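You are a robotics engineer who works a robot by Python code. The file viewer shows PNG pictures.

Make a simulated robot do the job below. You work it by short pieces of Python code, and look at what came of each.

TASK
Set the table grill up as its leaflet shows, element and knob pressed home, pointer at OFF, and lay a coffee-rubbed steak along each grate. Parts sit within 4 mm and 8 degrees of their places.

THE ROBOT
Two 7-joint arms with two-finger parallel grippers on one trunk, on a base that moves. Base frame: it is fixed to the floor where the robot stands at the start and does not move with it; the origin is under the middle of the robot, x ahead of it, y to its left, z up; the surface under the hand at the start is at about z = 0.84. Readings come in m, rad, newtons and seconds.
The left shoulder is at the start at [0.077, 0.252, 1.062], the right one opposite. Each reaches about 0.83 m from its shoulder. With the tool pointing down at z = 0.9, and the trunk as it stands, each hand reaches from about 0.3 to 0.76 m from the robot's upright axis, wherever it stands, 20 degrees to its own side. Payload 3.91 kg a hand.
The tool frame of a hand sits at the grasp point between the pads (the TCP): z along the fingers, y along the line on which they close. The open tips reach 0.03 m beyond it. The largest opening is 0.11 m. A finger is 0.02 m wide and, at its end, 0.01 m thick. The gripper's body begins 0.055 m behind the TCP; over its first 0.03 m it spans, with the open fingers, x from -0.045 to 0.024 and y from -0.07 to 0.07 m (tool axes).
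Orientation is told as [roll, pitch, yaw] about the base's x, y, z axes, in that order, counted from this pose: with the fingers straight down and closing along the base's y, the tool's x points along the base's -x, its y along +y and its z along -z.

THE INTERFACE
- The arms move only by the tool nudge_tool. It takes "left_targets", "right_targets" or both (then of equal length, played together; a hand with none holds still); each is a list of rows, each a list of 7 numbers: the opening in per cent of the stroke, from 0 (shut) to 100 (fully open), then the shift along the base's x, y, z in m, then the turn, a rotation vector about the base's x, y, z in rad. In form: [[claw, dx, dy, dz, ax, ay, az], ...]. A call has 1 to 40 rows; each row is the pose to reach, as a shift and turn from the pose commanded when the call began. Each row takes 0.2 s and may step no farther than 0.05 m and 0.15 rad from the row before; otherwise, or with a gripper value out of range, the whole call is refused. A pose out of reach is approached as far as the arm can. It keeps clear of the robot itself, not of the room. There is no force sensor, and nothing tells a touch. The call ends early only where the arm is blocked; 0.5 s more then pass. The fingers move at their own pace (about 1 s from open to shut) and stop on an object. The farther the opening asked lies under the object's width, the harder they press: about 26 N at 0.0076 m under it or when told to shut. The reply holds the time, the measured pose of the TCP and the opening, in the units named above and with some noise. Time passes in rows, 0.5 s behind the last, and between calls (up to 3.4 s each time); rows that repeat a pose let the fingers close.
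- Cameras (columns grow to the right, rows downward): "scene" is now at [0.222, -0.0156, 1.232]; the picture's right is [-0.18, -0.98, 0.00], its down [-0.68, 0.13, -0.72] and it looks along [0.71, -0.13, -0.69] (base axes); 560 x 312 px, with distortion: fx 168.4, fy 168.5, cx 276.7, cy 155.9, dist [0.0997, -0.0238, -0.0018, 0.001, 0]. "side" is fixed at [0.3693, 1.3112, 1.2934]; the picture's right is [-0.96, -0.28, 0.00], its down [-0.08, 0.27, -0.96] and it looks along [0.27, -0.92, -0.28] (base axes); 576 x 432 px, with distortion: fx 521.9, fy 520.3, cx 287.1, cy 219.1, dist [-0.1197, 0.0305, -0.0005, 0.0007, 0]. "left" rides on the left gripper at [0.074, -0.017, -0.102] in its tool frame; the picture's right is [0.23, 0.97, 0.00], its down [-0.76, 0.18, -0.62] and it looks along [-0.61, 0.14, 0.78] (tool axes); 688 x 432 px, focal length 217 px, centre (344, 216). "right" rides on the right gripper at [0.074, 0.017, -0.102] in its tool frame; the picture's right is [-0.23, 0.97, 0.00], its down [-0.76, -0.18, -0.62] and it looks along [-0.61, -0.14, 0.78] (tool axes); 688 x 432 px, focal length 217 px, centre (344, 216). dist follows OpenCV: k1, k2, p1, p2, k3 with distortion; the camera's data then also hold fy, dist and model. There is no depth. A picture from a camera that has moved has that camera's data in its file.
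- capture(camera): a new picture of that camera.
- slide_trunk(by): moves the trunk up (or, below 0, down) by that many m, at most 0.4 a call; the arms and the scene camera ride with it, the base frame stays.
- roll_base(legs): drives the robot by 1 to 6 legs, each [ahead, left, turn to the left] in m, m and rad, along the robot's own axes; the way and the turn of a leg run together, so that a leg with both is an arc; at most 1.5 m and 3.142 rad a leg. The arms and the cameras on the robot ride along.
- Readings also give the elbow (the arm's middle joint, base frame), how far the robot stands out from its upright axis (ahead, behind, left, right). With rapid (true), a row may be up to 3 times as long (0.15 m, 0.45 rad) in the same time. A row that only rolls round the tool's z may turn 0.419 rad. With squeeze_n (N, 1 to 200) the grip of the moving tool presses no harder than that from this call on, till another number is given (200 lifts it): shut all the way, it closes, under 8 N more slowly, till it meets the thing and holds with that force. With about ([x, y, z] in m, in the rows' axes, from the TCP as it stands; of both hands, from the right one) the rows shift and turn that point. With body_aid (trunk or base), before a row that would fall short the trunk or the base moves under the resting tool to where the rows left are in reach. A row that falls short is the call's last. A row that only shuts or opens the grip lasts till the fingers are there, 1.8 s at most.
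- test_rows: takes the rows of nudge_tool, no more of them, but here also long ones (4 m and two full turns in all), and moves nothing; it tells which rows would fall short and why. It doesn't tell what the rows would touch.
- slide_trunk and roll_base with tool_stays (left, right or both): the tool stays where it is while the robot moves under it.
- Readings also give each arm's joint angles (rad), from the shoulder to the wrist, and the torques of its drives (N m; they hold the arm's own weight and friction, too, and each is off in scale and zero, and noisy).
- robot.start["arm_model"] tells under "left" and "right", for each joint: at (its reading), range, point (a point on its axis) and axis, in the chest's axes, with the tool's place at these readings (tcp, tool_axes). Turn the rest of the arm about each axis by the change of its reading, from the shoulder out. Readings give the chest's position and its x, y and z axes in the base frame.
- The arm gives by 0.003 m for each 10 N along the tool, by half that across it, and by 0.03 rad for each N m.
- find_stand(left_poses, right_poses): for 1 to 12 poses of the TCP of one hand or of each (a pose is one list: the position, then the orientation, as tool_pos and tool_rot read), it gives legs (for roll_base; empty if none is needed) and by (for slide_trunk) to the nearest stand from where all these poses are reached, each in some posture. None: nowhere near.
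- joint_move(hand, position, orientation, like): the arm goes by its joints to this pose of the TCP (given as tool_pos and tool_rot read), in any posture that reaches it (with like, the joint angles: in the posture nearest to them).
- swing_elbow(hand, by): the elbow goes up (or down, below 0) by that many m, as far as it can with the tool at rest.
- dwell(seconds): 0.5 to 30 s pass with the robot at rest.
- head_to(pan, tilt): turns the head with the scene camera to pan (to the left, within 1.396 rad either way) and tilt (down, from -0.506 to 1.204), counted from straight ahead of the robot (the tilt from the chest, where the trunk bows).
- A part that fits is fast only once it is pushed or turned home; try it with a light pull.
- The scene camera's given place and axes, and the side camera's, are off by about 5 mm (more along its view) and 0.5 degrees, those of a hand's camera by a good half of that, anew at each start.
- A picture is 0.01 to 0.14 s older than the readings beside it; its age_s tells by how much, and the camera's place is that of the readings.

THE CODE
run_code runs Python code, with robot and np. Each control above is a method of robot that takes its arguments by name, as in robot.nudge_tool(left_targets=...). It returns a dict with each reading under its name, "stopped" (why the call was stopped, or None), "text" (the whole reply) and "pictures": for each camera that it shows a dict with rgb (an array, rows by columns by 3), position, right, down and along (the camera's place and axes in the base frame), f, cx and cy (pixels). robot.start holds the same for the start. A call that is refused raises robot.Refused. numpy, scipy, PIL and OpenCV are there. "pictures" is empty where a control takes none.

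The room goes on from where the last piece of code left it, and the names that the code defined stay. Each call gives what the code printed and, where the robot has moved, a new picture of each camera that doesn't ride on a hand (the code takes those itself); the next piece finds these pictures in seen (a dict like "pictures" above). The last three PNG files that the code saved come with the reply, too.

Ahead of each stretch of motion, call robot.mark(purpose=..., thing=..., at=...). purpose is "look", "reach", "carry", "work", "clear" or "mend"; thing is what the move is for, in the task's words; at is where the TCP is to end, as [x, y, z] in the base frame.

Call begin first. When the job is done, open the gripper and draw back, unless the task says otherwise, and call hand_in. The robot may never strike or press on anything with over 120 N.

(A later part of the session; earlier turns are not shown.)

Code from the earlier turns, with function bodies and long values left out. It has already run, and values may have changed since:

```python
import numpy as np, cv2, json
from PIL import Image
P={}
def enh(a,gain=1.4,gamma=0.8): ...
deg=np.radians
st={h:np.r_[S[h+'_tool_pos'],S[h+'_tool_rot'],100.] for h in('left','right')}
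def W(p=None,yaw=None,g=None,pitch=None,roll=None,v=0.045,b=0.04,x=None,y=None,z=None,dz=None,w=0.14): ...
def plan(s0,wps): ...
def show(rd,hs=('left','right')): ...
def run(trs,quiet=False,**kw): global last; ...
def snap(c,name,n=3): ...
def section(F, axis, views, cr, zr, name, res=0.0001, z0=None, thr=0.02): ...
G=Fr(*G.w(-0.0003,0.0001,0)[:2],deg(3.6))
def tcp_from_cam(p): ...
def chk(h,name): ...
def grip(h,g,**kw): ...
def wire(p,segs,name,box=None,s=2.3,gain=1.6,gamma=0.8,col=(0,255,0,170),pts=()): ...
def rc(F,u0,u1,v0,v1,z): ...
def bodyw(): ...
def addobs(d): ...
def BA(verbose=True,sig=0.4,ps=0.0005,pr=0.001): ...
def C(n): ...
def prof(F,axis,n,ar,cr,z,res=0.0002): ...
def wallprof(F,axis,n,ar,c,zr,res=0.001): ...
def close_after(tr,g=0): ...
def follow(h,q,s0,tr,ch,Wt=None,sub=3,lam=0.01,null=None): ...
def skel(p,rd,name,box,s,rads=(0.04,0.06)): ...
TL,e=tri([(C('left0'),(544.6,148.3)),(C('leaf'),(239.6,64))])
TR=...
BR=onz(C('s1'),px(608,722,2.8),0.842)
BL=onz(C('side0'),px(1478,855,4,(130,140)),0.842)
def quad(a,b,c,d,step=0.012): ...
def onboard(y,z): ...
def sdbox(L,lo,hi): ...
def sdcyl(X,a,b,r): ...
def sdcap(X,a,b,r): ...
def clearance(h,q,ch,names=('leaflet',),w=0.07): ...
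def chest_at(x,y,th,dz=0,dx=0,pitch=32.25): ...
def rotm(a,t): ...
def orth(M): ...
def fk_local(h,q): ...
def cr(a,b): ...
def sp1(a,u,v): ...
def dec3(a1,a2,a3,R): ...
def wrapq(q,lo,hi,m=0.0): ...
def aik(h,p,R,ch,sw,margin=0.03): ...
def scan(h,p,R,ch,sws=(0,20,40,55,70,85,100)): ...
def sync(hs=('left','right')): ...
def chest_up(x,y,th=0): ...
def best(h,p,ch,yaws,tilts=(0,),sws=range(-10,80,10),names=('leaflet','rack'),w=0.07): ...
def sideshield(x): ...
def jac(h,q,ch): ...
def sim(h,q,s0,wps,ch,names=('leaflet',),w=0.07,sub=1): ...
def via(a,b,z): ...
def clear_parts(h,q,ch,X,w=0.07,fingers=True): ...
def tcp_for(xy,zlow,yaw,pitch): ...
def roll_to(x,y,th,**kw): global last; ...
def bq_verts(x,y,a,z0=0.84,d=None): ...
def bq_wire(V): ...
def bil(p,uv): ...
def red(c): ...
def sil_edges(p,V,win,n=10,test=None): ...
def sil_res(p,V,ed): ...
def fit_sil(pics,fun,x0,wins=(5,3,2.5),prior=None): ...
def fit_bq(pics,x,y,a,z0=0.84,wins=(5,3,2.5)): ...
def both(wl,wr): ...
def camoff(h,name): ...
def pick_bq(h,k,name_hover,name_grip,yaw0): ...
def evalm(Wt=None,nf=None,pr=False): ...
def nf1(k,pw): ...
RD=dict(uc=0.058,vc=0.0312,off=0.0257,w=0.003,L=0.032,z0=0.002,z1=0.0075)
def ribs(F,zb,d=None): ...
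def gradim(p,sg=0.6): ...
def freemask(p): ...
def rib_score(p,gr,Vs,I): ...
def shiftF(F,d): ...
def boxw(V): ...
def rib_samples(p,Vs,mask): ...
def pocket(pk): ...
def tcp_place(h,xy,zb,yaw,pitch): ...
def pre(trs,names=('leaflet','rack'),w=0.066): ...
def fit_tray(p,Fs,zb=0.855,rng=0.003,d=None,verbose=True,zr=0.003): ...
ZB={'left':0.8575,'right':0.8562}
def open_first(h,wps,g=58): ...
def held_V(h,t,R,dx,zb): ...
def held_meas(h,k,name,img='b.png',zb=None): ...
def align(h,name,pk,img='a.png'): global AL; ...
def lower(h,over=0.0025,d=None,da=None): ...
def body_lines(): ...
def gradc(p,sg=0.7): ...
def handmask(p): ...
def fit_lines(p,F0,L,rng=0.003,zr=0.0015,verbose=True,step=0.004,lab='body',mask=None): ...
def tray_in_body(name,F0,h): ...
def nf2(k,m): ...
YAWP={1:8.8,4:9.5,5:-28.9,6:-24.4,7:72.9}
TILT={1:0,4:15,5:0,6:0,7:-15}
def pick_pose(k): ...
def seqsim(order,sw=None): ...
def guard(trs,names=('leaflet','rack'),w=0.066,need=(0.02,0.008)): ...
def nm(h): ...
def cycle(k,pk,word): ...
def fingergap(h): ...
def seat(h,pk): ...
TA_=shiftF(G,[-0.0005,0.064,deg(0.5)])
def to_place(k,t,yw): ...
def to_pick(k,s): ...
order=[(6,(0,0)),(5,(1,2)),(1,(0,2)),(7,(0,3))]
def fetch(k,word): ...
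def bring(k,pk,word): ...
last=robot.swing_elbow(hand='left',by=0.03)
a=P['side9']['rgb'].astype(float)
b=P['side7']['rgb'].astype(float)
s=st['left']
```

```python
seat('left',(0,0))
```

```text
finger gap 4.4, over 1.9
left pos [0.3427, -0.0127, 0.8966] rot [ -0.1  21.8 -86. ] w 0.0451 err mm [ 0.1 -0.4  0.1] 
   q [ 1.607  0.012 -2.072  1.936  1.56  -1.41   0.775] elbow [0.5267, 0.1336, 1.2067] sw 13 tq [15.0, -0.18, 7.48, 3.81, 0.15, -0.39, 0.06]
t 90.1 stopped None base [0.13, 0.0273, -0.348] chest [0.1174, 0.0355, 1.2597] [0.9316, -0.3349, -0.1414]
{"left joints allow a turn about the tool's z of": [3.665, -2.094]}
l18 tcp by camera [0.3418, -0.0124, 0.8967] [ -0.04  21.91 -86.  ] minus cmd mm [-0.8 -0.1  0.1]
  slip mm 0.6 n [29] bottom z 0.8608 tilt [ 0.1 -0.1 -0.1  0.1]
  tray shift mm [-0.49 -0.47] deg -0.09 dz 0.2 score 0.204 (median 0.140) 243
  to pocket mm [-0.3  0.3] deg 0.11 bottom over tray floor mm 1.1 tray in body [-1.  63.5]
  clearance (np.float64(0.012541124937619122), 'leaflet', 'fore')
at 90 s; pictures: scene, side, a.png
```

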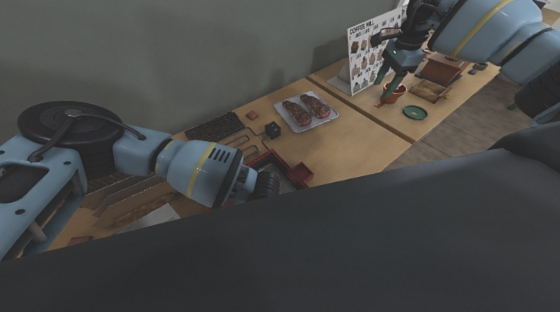

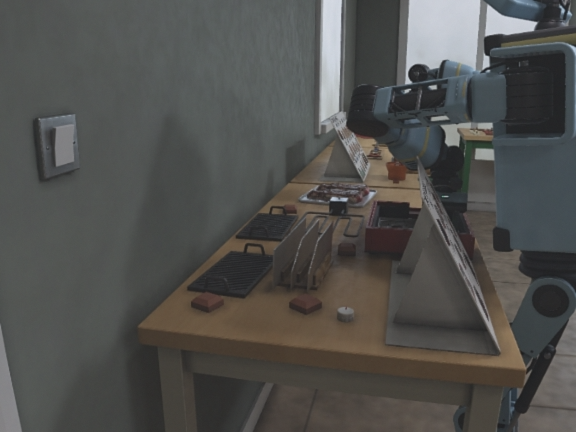

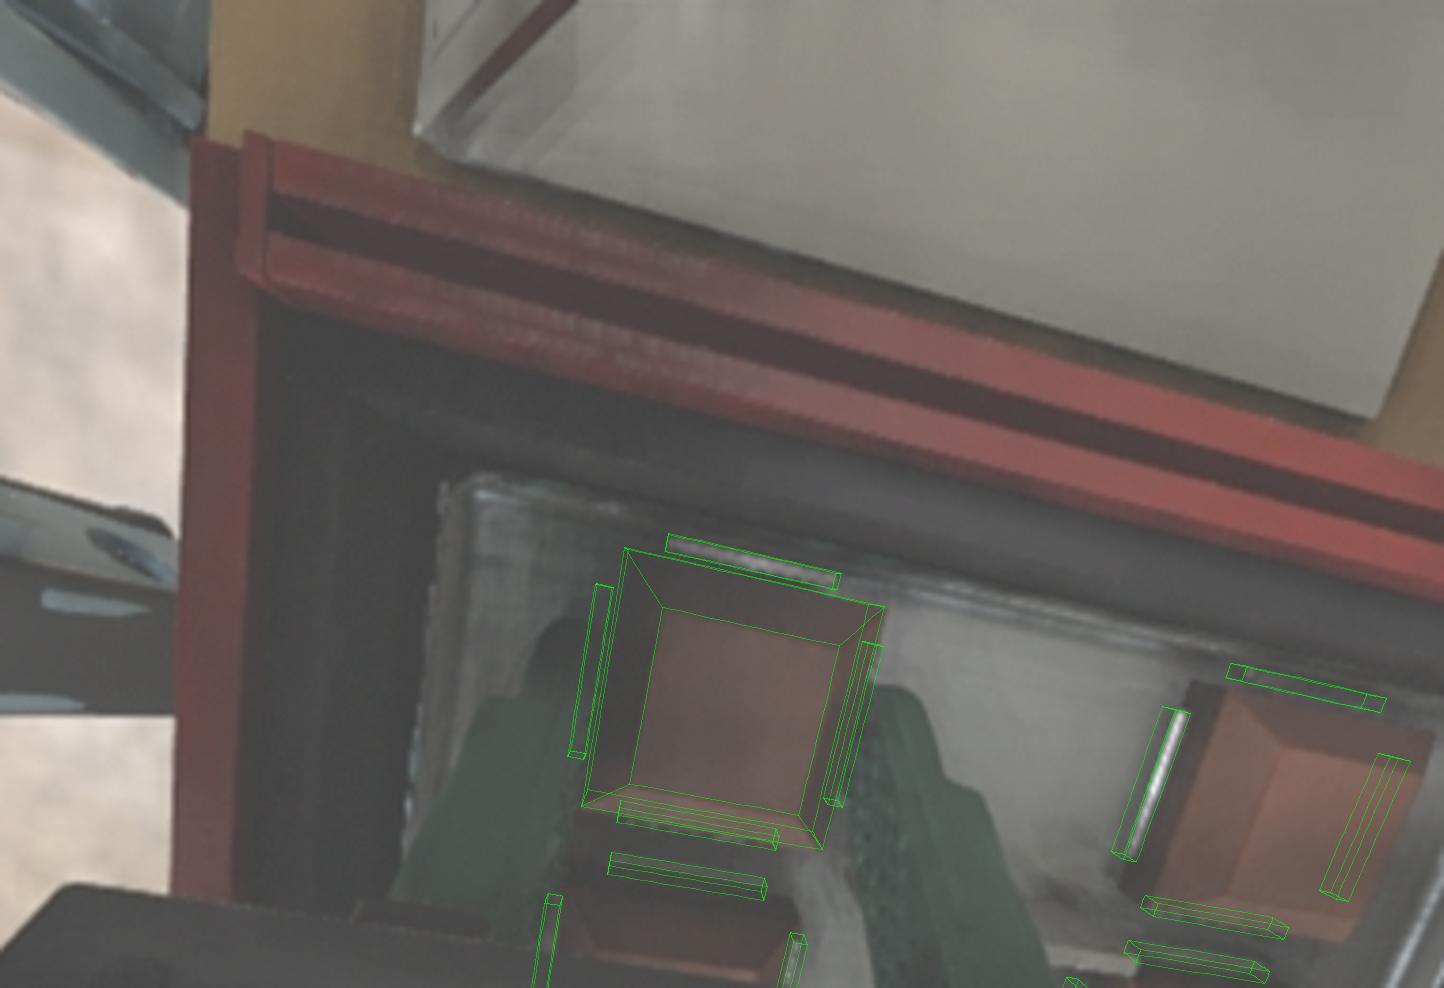

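```python
def fetch(k,word,need=(0.02,0.008)):
    h='left';tr=close_after(open_first(h,to_pick(k,st[h])));guard({h:tr},need=need)
    robot.mark(purpose="reach", thing=word+" briquette", at=[float(v) for v in tr[-1][:3]])
    run({h:tr})
TB_=shiftF(G,[0.0,-0.0635,0])
fetch(5,'fifth',(0.011,0.008));bring(5,(1,2),'fifth')
```

```text
plan left 25 rows, end sw 25 j3 0.38 err 0  | leaflet 13 fore at [ 0.34 -0.01  0.9 ] | rack 29 finger at [0.6  0.4  0.87]
left pos [0.5991, 0.4026, 0.8751] rot [  0.    0.1 -28.6] w 0.045 err mm [-0.4 -1.1  0.6] 
   q [ 1.59   1.456 -2.047  1.794  1.41  -0.998  0.232] elbow [0.3885, 0.5538, 1.2342] sw 23 tq [8.61, 2.69, 7.67, 2.59, -0.04, -0.21, 0.02]
t 96.6 stopped None base [0.13, 0.0273, -0.348] chest [0.1166, 0.0354, 1.2603] [0.9321, -0.335, -0.1378]
{"left joints allow a turn about the tool's z of": [3.142, -2.618]}
l19 tcp by camera [0.5987, 0.4041, 0.8759] [ -0.03   0.09 -28.74] minus cmd mm [-0.8  0.4  1.4]
held: expected dx 1.0 fitted 0.7 n [17]; bottom centre in tool mm [-0.7  0.3 35.1] width 0.045
  plan left 20 rows, end sw 8 j4 0.49 err 0  | leaflet 52 fore at [0.6  0.4  0.89] | rack 32 finger at [0.6  0.4  0.89]
left pos [0.4654, -0.1196, 0.9092] rot [  0.1  -0.1 -86.7] w 0.045 err mm [-0.3  0.2  1.1] 
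   q [ 1.59   0.108 -1.911  1.632  1.417 -1.229  0.403] elbow [0.5351, 0.1613, 1.2044] sw 10 tq [17.98, 0.52, 8.65, 3.11, -0.06, -0.09, 0.05]
t 101.0 stopped None base [0.13, 0.0273, -0.348] chest [0.1171, 0.0351, 1.2599] [0.9317, -0.3349, -0.1403]
{"left joints allow a turn about the tool's z of": [3.316, -2.618]}
l20 tcp by camera [0.465, -0.1212, 0.9083] [  0.13   0.03 -86.71] minus cmd mm [-0.7 -1.5  0.2]
  slip mm -0.0 n [26] bottom z 0.8732 tilt [ 0.1 -0.  -0.1  0. ]
  tray shift mm [ 0.18 -0.49] deg -0.13 dz -0.5 score 0.265 (median 0.193) 401
  to pocket mm [0.9 0.8] deg 0.18 bottom over tray floor mm 14.0 tray in body [  0.2 -64. ]
  clearance (np.float64(0.059100427858727045), 'leaflet', 'fore')
at 101 s; pictures: scene, side, b.png, a.png
```

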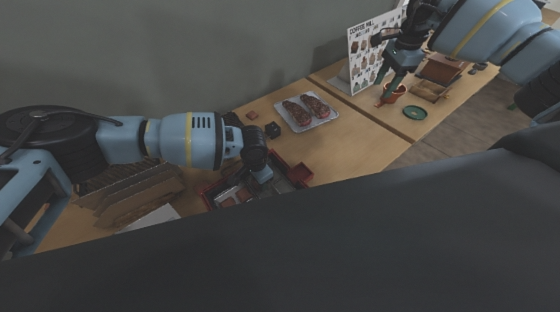

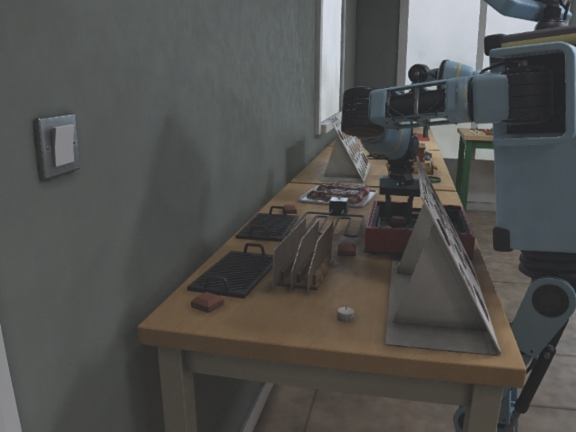

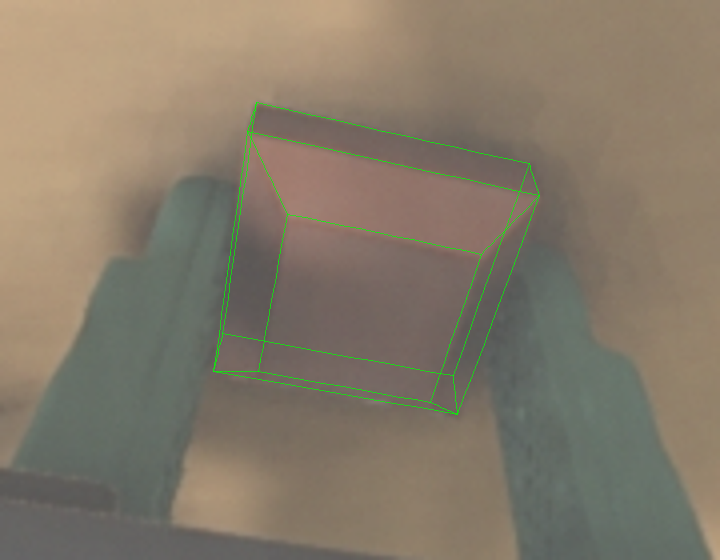

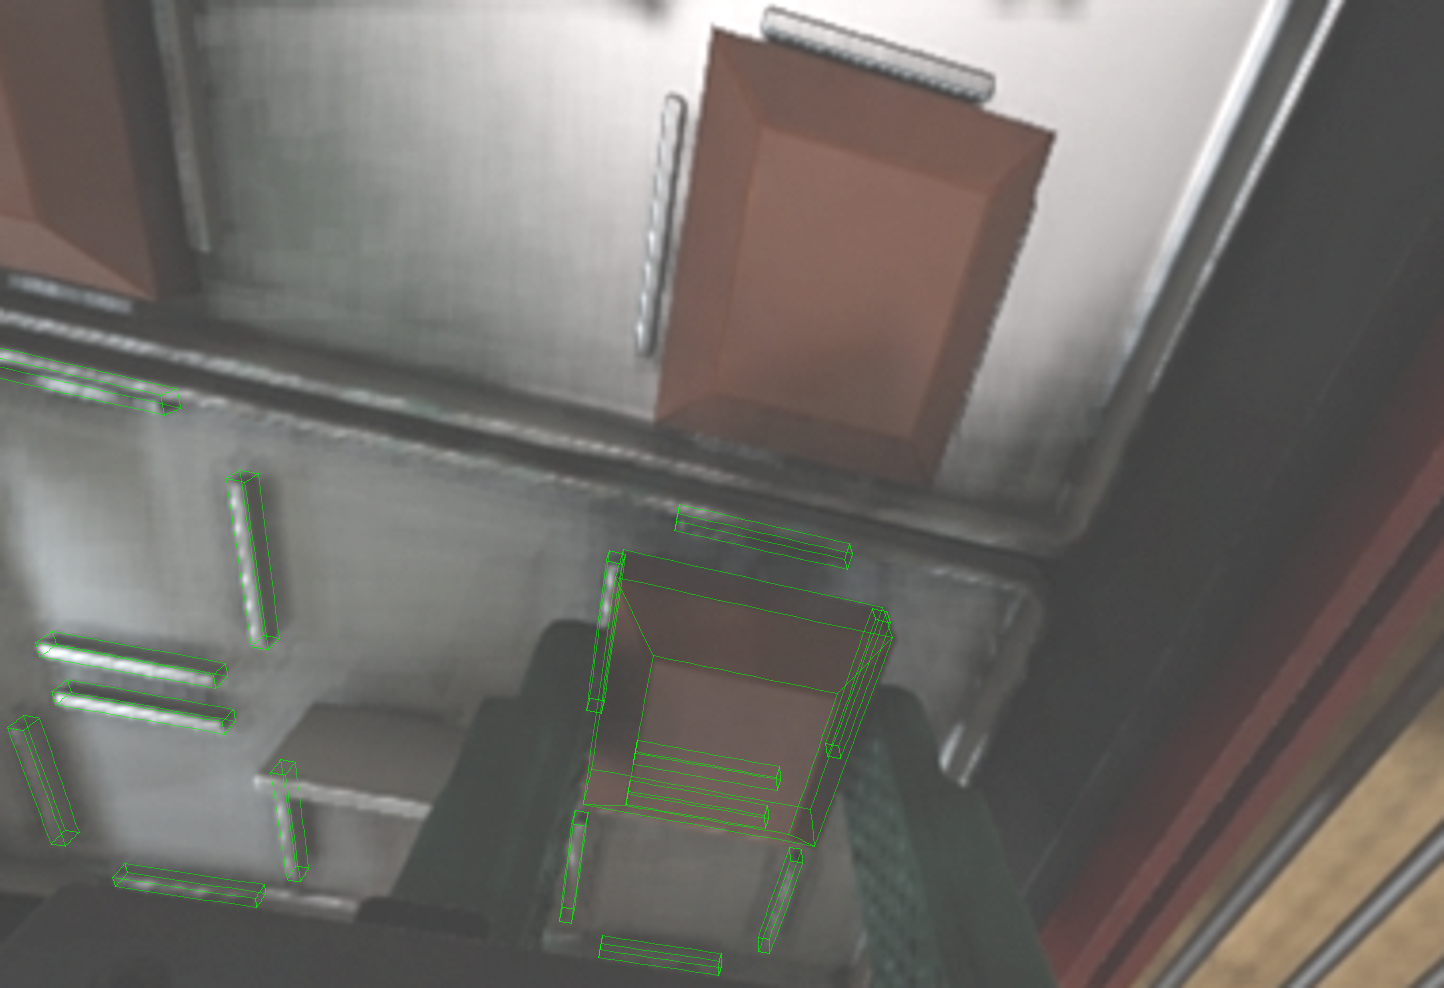

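```python
def check_bq(name,pks,h='left',img='c.png'):
    p=C(name);segs=[]
    for F0,js in((TA_,(0,1)),(TB_,(2,3))):
        mine=[pk for pk in pks if pk[1] in js]
        if not mine: continue
        F,Vs,_=fit_tray(p,[F0],zb=ZB[h],rng=0.003,zr=0.0015);zf=ZB[h]+F.dz+0.002;segs+=sum([boxw(V) for V in Vs],[])
        for pk in mine:
            c=F.w((-1,1)[pk[0]]*RD['uc'],(1,-1)[pk[1]%2]*RD['vc'],0)
            r,e,n=fit_sil([p],lambda v:bq_verts(v[0],v[1],v[2],zf+v[3]),[c[0],c[1],F.a,0],(4,3,2.5),np.array([.01,.01,.3,.003]))
            print('   ',pk,'off pocket mm',np.round((F.l([r[0],r[1],0])-F.l(c))[:2]*1000,1),'deg %.1f'%np.degrees(r[2]-F.a),'dz %.1f'%(r[3]*1000),'res %.2f'%e,n);segs+=bq_wire(bq_verts(r[0],r[1],r[2],zf+r[3]))
    wire(p,segs,img,(0,0,688,300),2.3,gain=1.6,col=(0,255,0,110))
check_bq('l20',[(1,1)]);check_bq('l14',[(1,0),(1,1)],img='d.png')
seat('left',(1,2))
```

```text
tray shift mm [ 0.76 -0.23] deg -0.25 dz -0.4 score 0.264 (median 0.176) 103
    (1, 1) off pocket mm [ 0.7 -0.2] deg -0.4 dz 0.0 res 0.10 [33]
  tray shift mm [-0.46 -0.14] deg 0.07 dz -0.4 score 0.248 (median 0.180) 300
    (1, 0) off pocket mm [-0.2 -0.7] deg -0.4 dz 1.8 res 0.10 [64]
    (1, 1) off pocket mm [ 2.7 -0.2] deg -0.5 dz 0.3 res 0.10 [42]
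finger gap 5.1, over 1.2
left pos [0.4672, -0.1191, 0.8938] rot [  0.1   0.1 -86.3] w 0.045 err mm [ 0.5 -0.2 -1.5] 
   q [ 1.564  0.105 -1.923  1.609  1.398 -1.213  0.403] elbow [0.5347, 0.1622, 1.1965] sw 10 tq [18.02, 0.02, 8.73, 3.02, -0.05, -0.2, 0.14]
t 101.9 stopped None base [0.13, 0.0273, -0.348] chest [0.1171, 0.0352, 1.2599] [0.9317, -0.3349, -0.1403]
{"left joints allow a turn about the tool's z of": [3.316, -2.618]}
l21 tcp by camera [0.4674, -0.1199, 0.8964] [  0.07   0.02 -86.19] minus cmd mm [ 0.7 -1.   1.1]
  slip mm 1.2 n [30] bottom z 0.8613 tilt [ 0.1 -0.  -0.1  0. ]
  tray shift mm [ 1.48 -0.2 ] deg 0.11 dz 1.0 score 0.265 (median 0.185) 377
  to pocket mm [-0.3  0.8] deg -0.10 bottom over tray floor mm 1.2 tray in body [  1.5 -63.7]
  clearance (np.float64(0.05412363605619523), 'leaflet', 'upper')
at 102 s; pictures: scene, side, c.png, d.png, a.png
```

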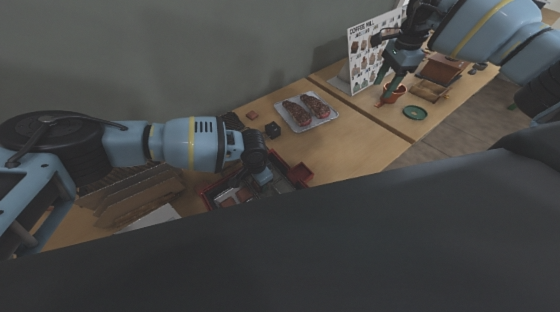

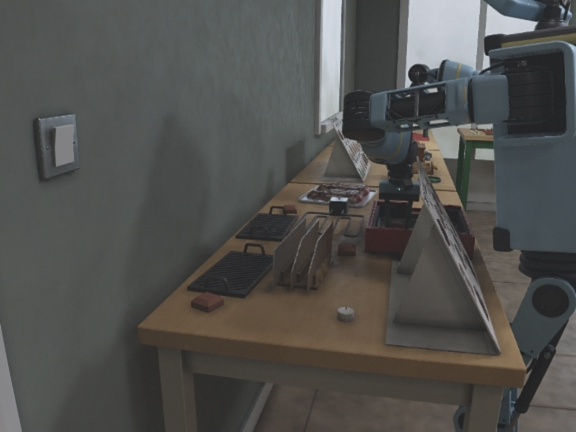

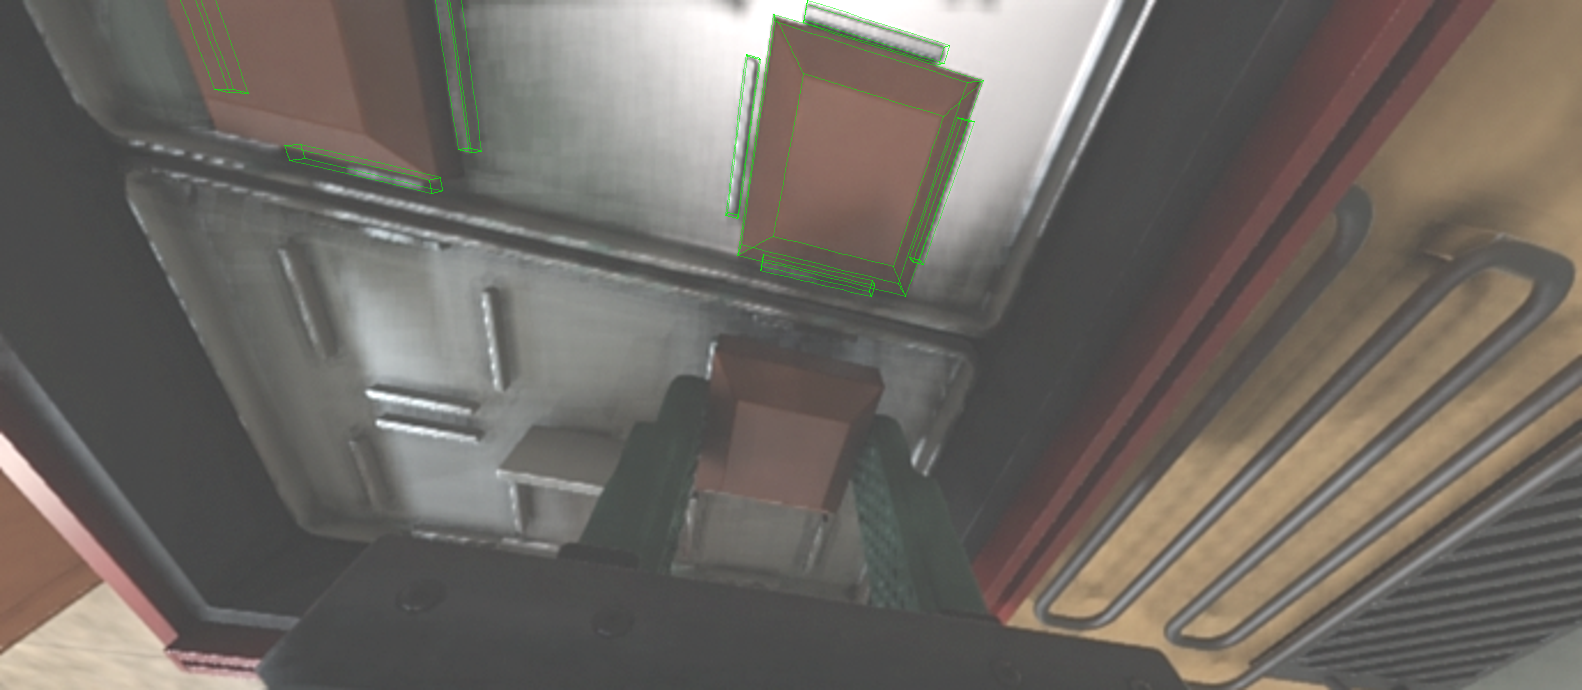

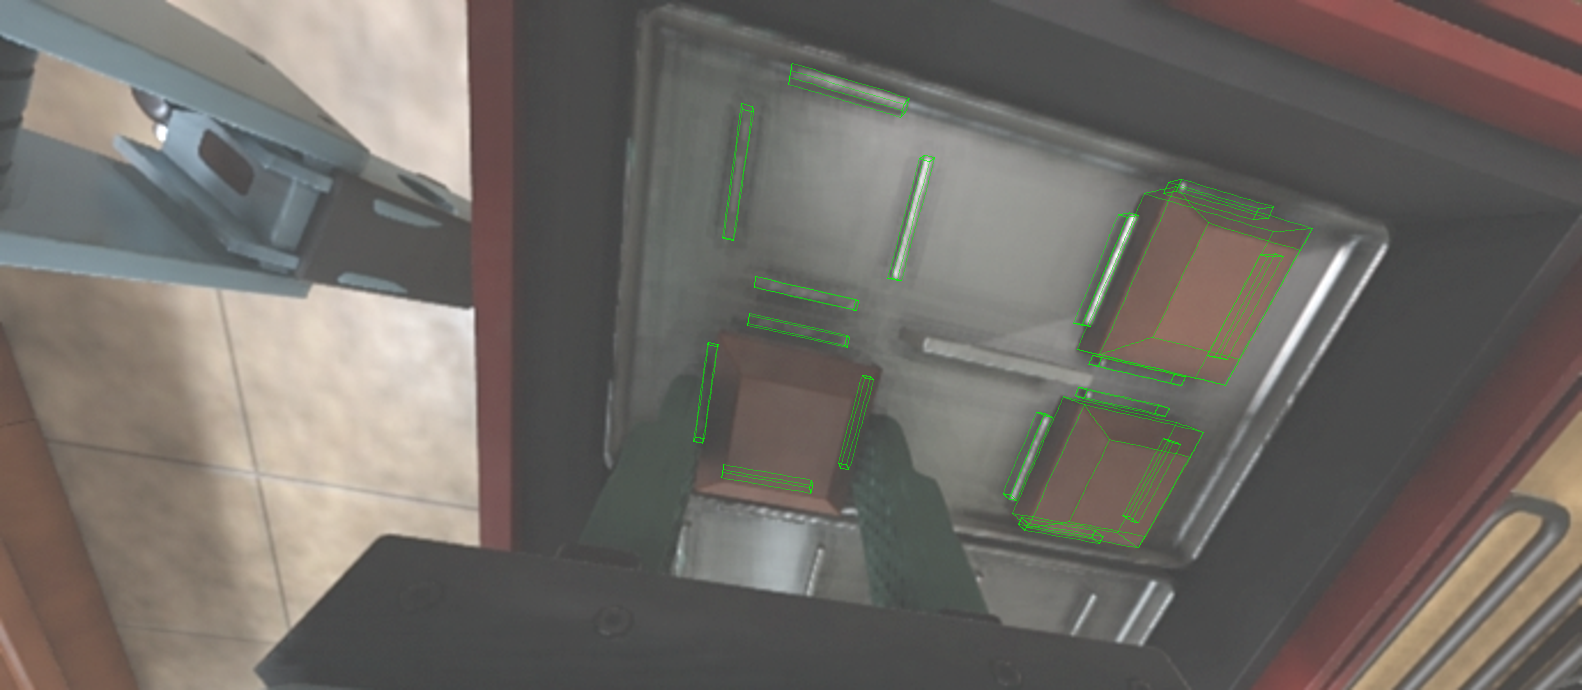

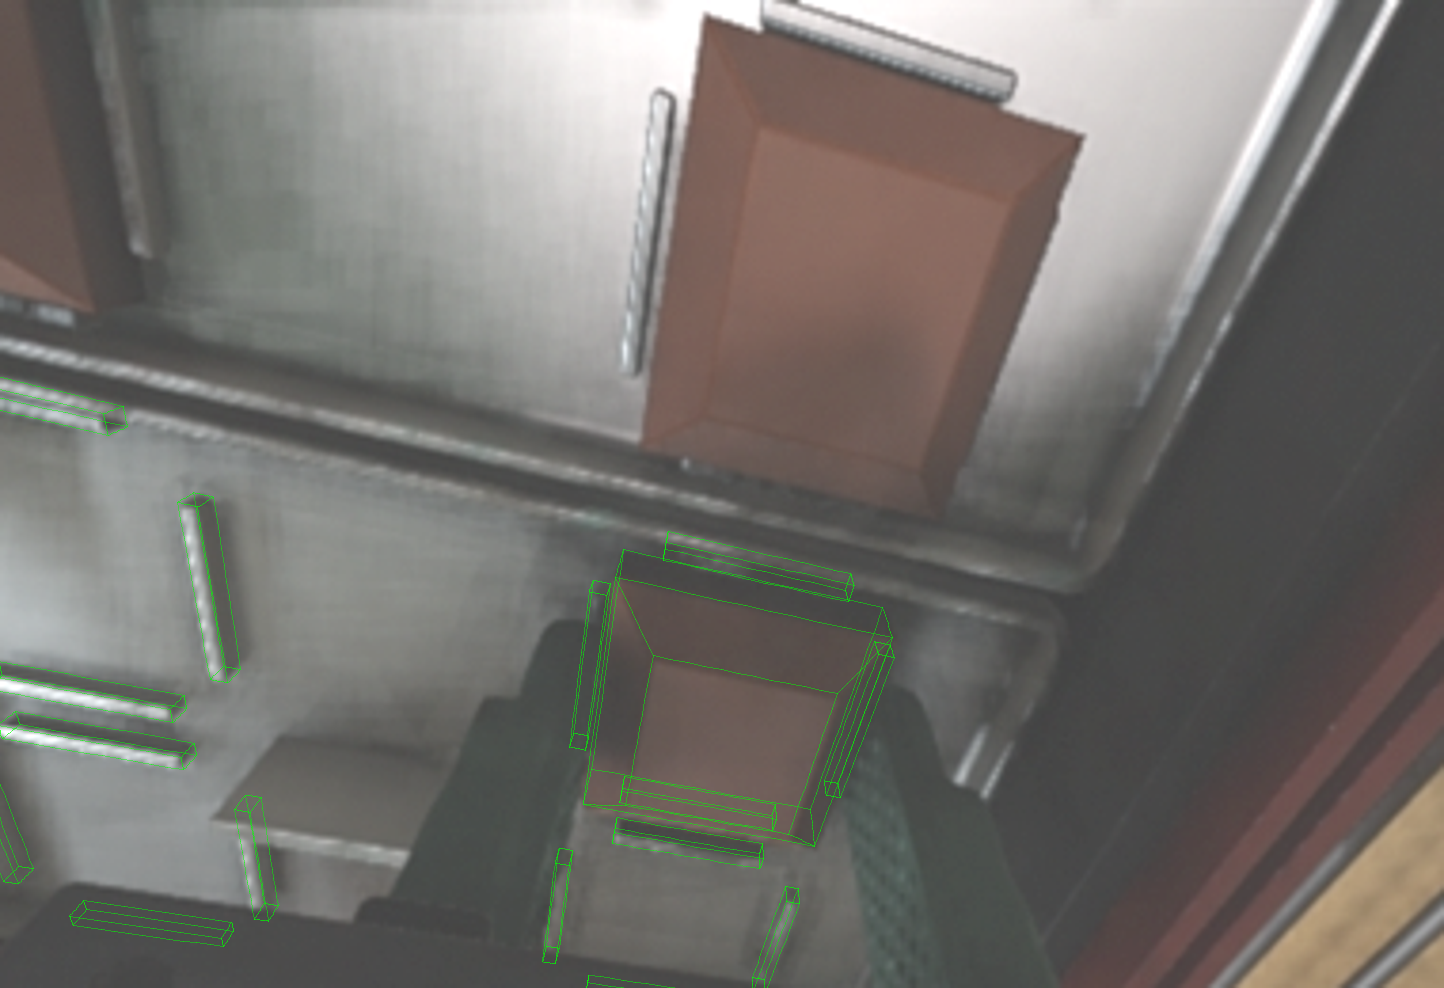

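```python
fetch(1,'sixth');bring(1,(0,2),'sixth')
```

```text
plan left 20 rows, end sw 12 j2 0.51 err 0  | leaflet 54 upper at [ 0.47 -0.12  0.9 ] | rack 12 hand at [0.58 0.06 0.87]
left pos [0.5754, 0.0575, 0.8745] rot [ 0.1 -0.1  8.8] w 0.045 err mm [-0.3  0.9  0. ] 
   q [ 1.546  0.627 -1.946  1.761  1.33  -1.14   1.714] elbow [0.5436, 0.3334, 1.2] sw 13 tq [17.85, 0.94, 8.15, 3.47, -0.03, -0.21, 0.02]
t 107.4 stopped None base [0.13, 0.0273, -0.348] chest [0.1169, 0.0352, 1.26] [0.9319, -0.3349, -0.1395]
{"left joints allow a turn about the tool's z of": [4.712, -1.396]}
l22 tcp by camera [0.5771, 0.059, 0.8745] [ 0.   -0.2   8.88] minus cmd mm [ 1.3  2.4 -0. ]
held: expected dx 2.1 fitted 2.0 n [24]; bottom centre in tool mm [-1.9  0.3 33.7] width 0.045
  plan left 18 rows, end sw 9 j2 0.35 err 0  | leaflet 38 fore at [ 0.35 -0.13  0.91] | rack 16 hand at [0.58 0.06 0.89]
left pos [0.3496, -0.1257, 0.9063] rot [ -0.1  -0.1 -86.5] w 0.045 err mm [-0.3  0.1 -0.4] 
   q [ 1.581 -0.049 -1.951  1.817  1.34  -1.243  0.763] elbow [0.5136, 0.1137, 1.2011] sw 8 tq [14.56, -0.28, 8.56, 3.04, -0.03, -0.2, -0.04]
t 111.5 stopped None base [0.13, 0.0273, -0.348] chest [0.1167, 0.0345, 1.2592] [0.9316, -0.3349, -0.1412]
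{"left joints allow a turn about the tool's z of": [3.84, -2.618]}
l23 tcp by camera [0.3493, -0.1265, 0.9076] [ -0.05  -0.07 -86.55] minus cmd mm [-0.6 -0.8  0.9]
  slip mm 0.2 n [35] bottom z 0.8739 tilt [-0.1 -0.   0.1  0. ]
  tray shift mm [1.14 0.26] deg -0.22 dz -0.6 score 0.188 (median 0.146) 331
  to pocket mm [1.8 1.5] deg -0.07 bottom over tray floor mm 14.8 tray in body [  1.1 -63.2]
  clearance (np.float64(0.0390963433700543), 'leaflet', 'fore')
at 111 s; pictures: scene, side, b.png, a.png
```

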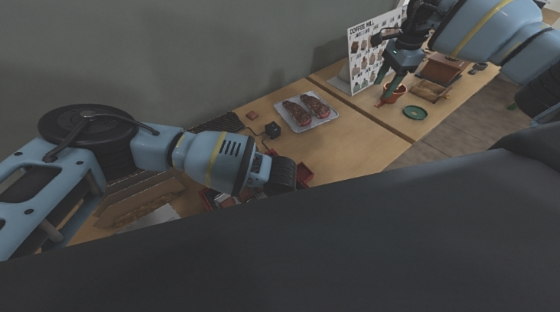

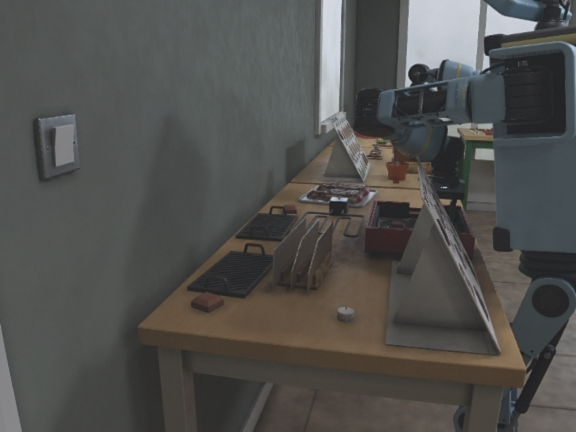

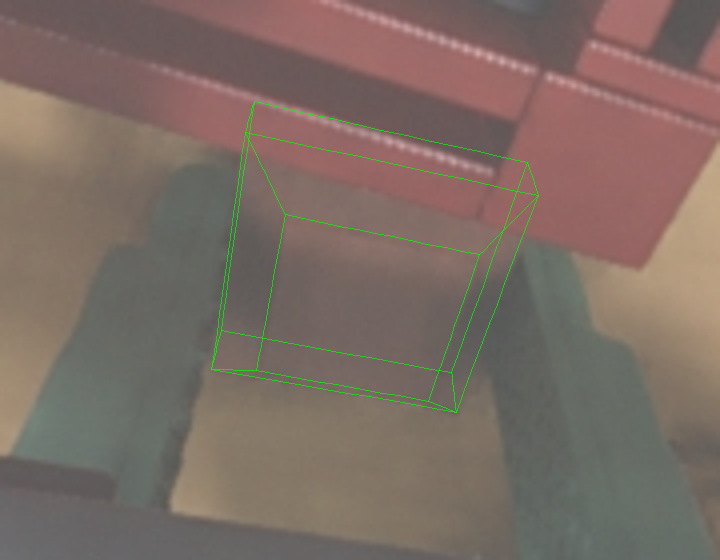

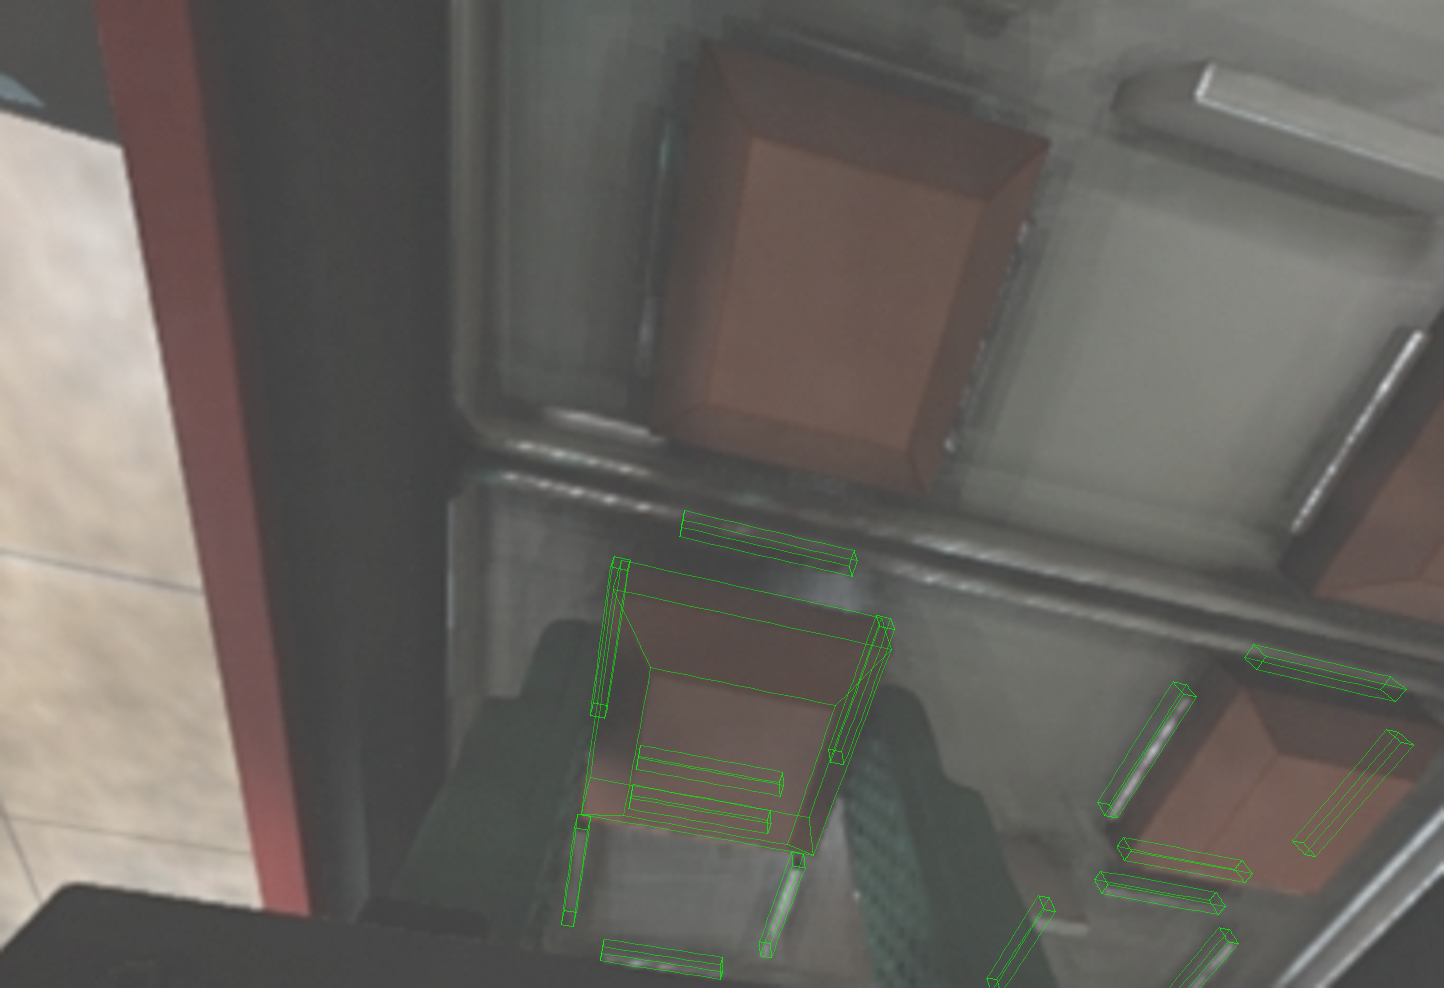

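```python
import inspect
seat('left',(0,2))
```

```text
finger gap 3.7, over 2.6
left pos [0.3511, -0.1241, 0.8947] rot [ -0.1   0.1 -86.5] w 0.045 err mm [-0.6  0.2  0.2] 
   q [ 1.559 -0.045 -1.97   1.799  1.319 -1.229  0.752] elbow [0.5126, 0.1147, 1.194] sw 8 tq [15.76, -0.46, 8.62, 3.44, -0.04, -0.21, 0.11]
t 112.4 stopped None base [0.13, 0.0273, -0.348] chest [0.1166, 0.0344, 1.2592] [0.9316, -0.3349, -0.1413]
{"left joints allow a turn about the tool's z of": [3.665, -2.793]}
l24 tcp by camera [0.3513, -0.1241, 0.8942] [ -0.08   0.02 -86.57] minus cmd mm [-0.5  0.2 -0.3]
  slip mm 1.0 n [36] bottom z 0.8606 tilt [-0.1 -0.1  0.1  0.1]
  tray shift mm [0.56 0.73] deg 0.14 dz -1.3 score 0.202 (median 0.146) 300
  to pocket mm [-0.9 -0.5] deg 0.31 bottom over tray floor mm 1.9 tray in body [  0.6 -62.8]
  clearance (np.float64(0.03441015025326457), 'leaflet', 'fore')
at 112 s; pictures: scene, side, a.png
```

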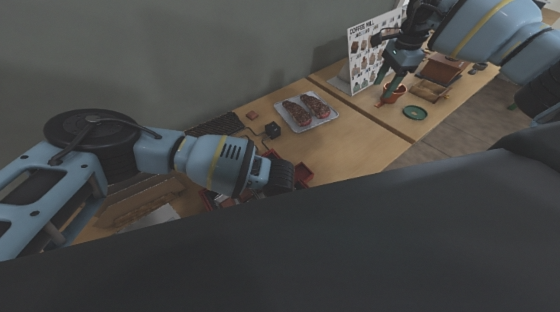

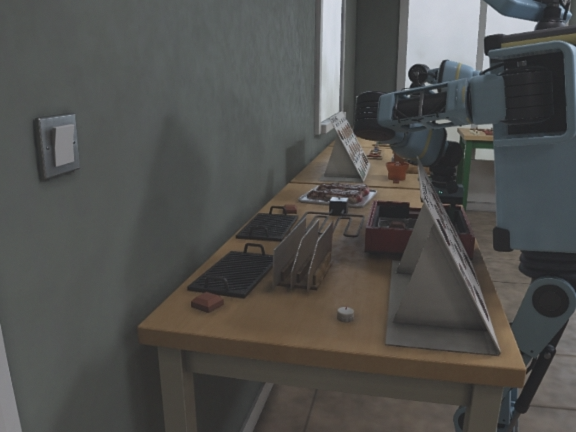

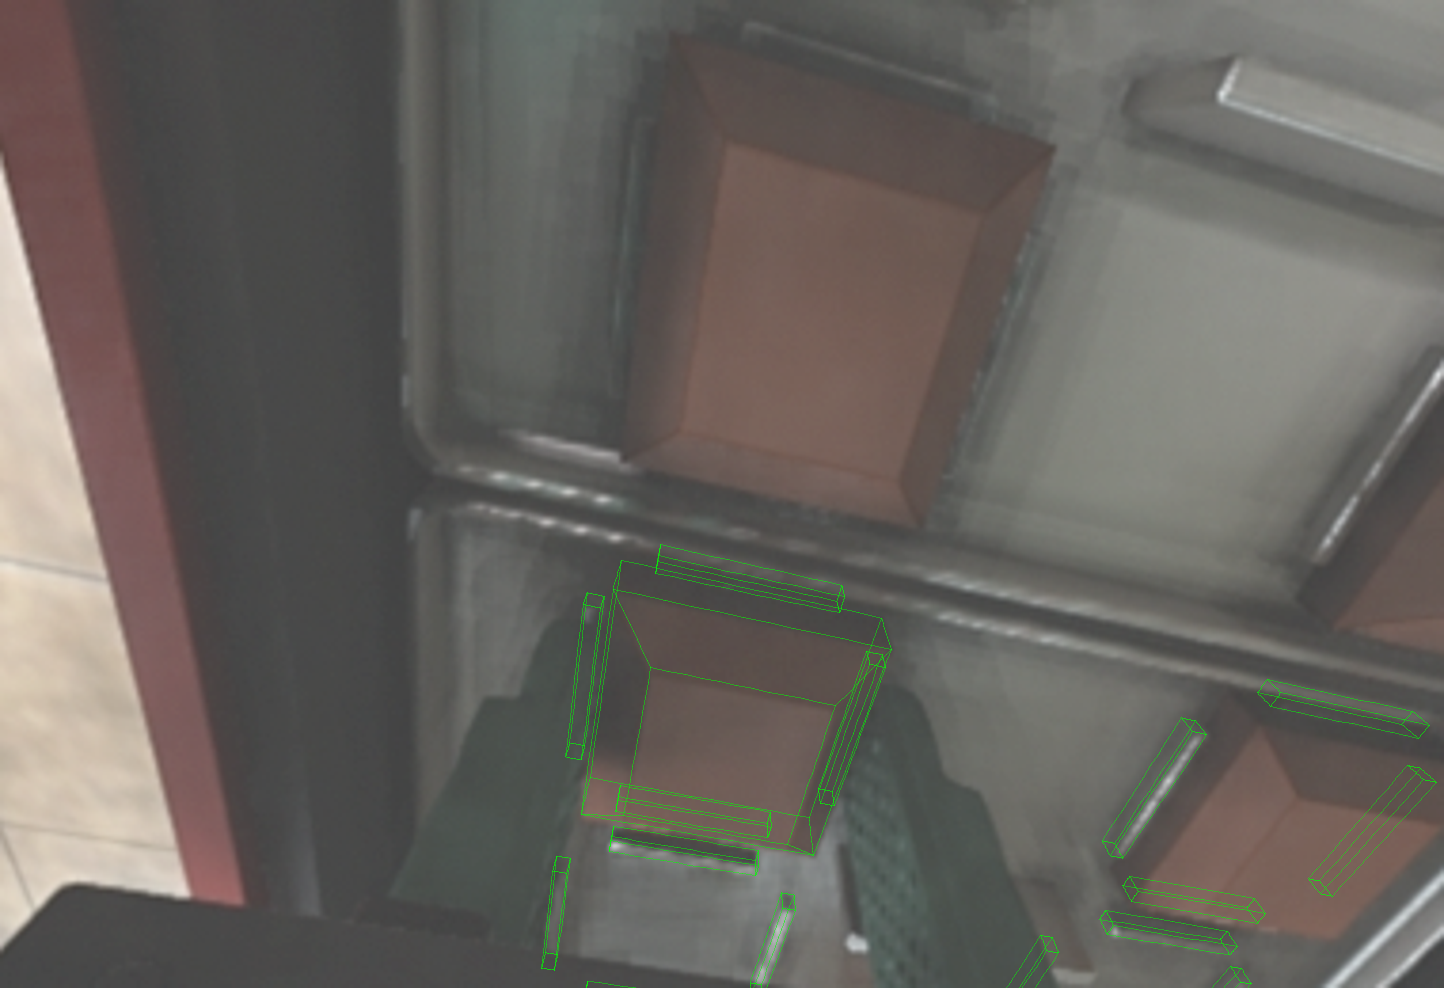

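```python
fetch(7,'seventh')
n7=nm('left');ok=held_meas('left',7,n7)
Image.fromarray(enh(P[n7]['rgb'],1.6,0.8)).resize((1376,864),Image.BICUBIC).save('c.png');print(n7,ok)
```

```text
plan left 27 rows, end sw 25 j2 0.36 err 0  | leaflet 34 fore at [ 0.35 -0.12  0.89] | rack 43 finger at [0.7  0.23 1.01]
left pos [0.7871, 0.4513, 0.8753] rot [  0.1  -0.1 -17.2] w 0.045 err mm [-1.  -1.1  0.8] 
   q [ 1.424  0.916 -1.854  0.625  1.897 -1.136 -0.293] elbow [0.5051, 0.4267, 1.1856] sw 26 tq [16.6, 4.59, 4.61, -1.19, -0.01, -0.21, 0.03]
t 119.3 stopped None base [0.13, 0.0273, -0.348] chest [0.1163, 0.0346, 1.2595] [0.9319, -0.335, -0.1394]
{"left joints allow a turn about the tool's z of": [2.618, -3.316]}
l25 tcp by camera [0.7873, 0.4522, 0.8741] [ -0.05  -0.   -17.16] minus cmd mm [-0.8 -0.2 -0.4]
held: expected dx 0.7 fitted 0.6 n [10]; bottom centre in tool mm [-0.6  0.3 33.3] width 0.045
l25 True
at 119 s; pictures: scene, side, b.png, c.png
```

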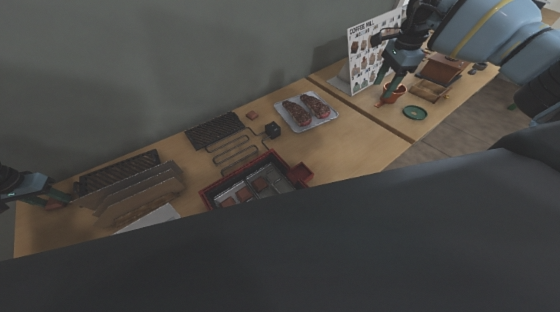

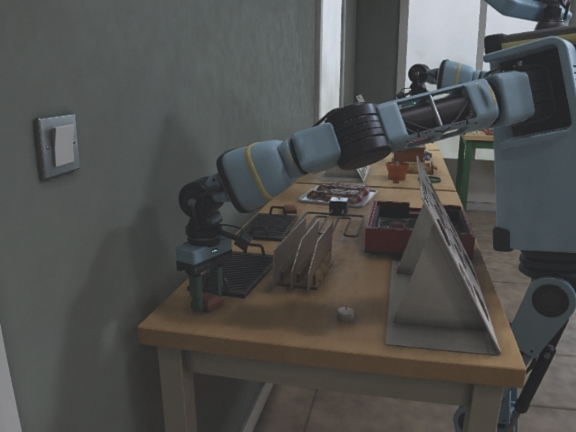

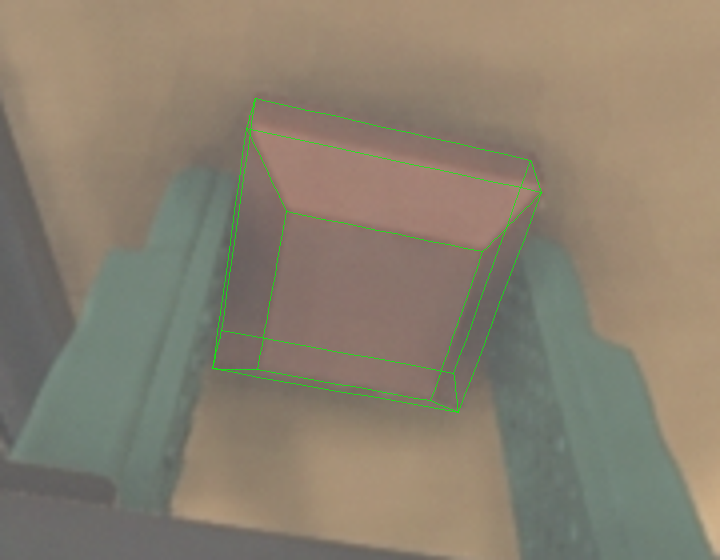

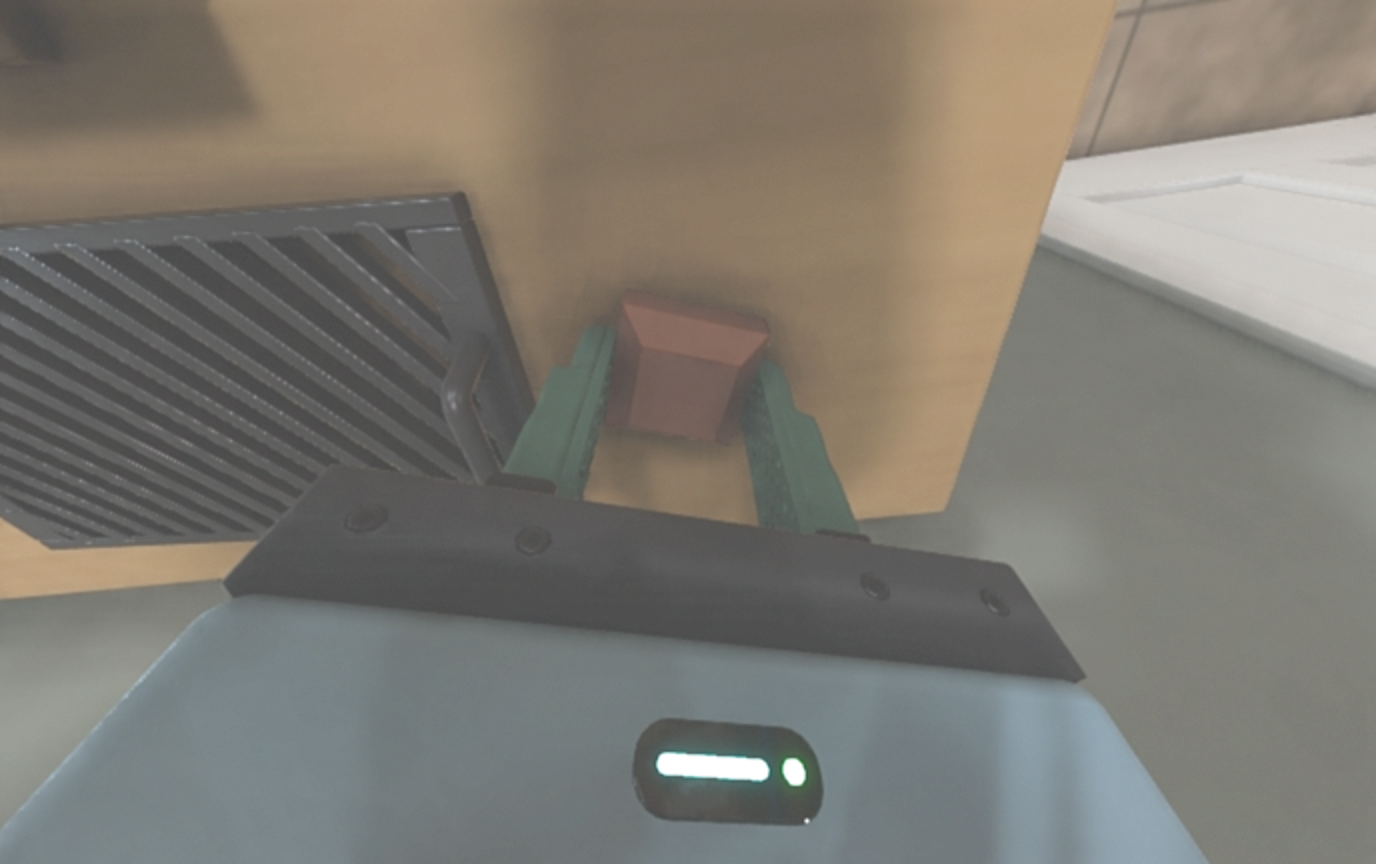

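```python
bring(7,(0,3),'seventh')
```

```text
l26 tcp by camera [0.7873, 0.4522, 0.8741] [ -0.05  -0.   -17.16] minus cmd mm [-0.8 -0.2 -0.4]
held: expected dx 0.7 fitted -1.4 n [22]; bottom centre in tool mm [ 1.4  0.3 33.3] width 0.045
  plan left 24 rows, end sw 10 j2 0.19 err 0  | leaflet 50 upper at [ 0.35 -0.19  0.91] | rack 43 finger at [0.7  0.24 1.01]
left pos [0.3537, -0.191, 0.9067] rot [ -0.1  -0.1 -86.1] w 0.045 err mm [-0.3  0.4  0.4] 
   q [ 1.569 -0.206 -1.93   1.543  1.433 -1.239  0.639] elbow [0.4853, 0.0688, 1.2019] sw 9 tq [15.81, -0.32, 9.01, 2.2, 0.08, -0.26, 0.03]
t 124.6 stopped None base [0.13, 0.0273, -0.348] chest [0.1165, 0.0345, 1.2594] [0.9318, -0.3349, -0.14]
{"left joints allow a turn about the tool's z of": [3.491, -2.443]}
l27 tcp by camera [0.3534, -0.1906, 0.9077] [ -0.05  -0.04 -86.17] minus cmd mm [-0.6  0.8  1.4]
  slip mm 1.2 n [39] bottom z 0.8744 tilt [ 0.  0. -0. -0.]
  tray shift mm [0.91 0.87] deg 0.13 dz -0.5 score 0.183 (median 0.135) 365
  to pocket mm [1.5 0.6] deg -0.10 bottom over tray floor mm 15.2 tray in body [  0.9 -62.6]
  clearance (np.float64(0.04816745851378214), 'leaflet', 'upper')
at 125 s; pictures: scene, side, b.png, a.png
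```

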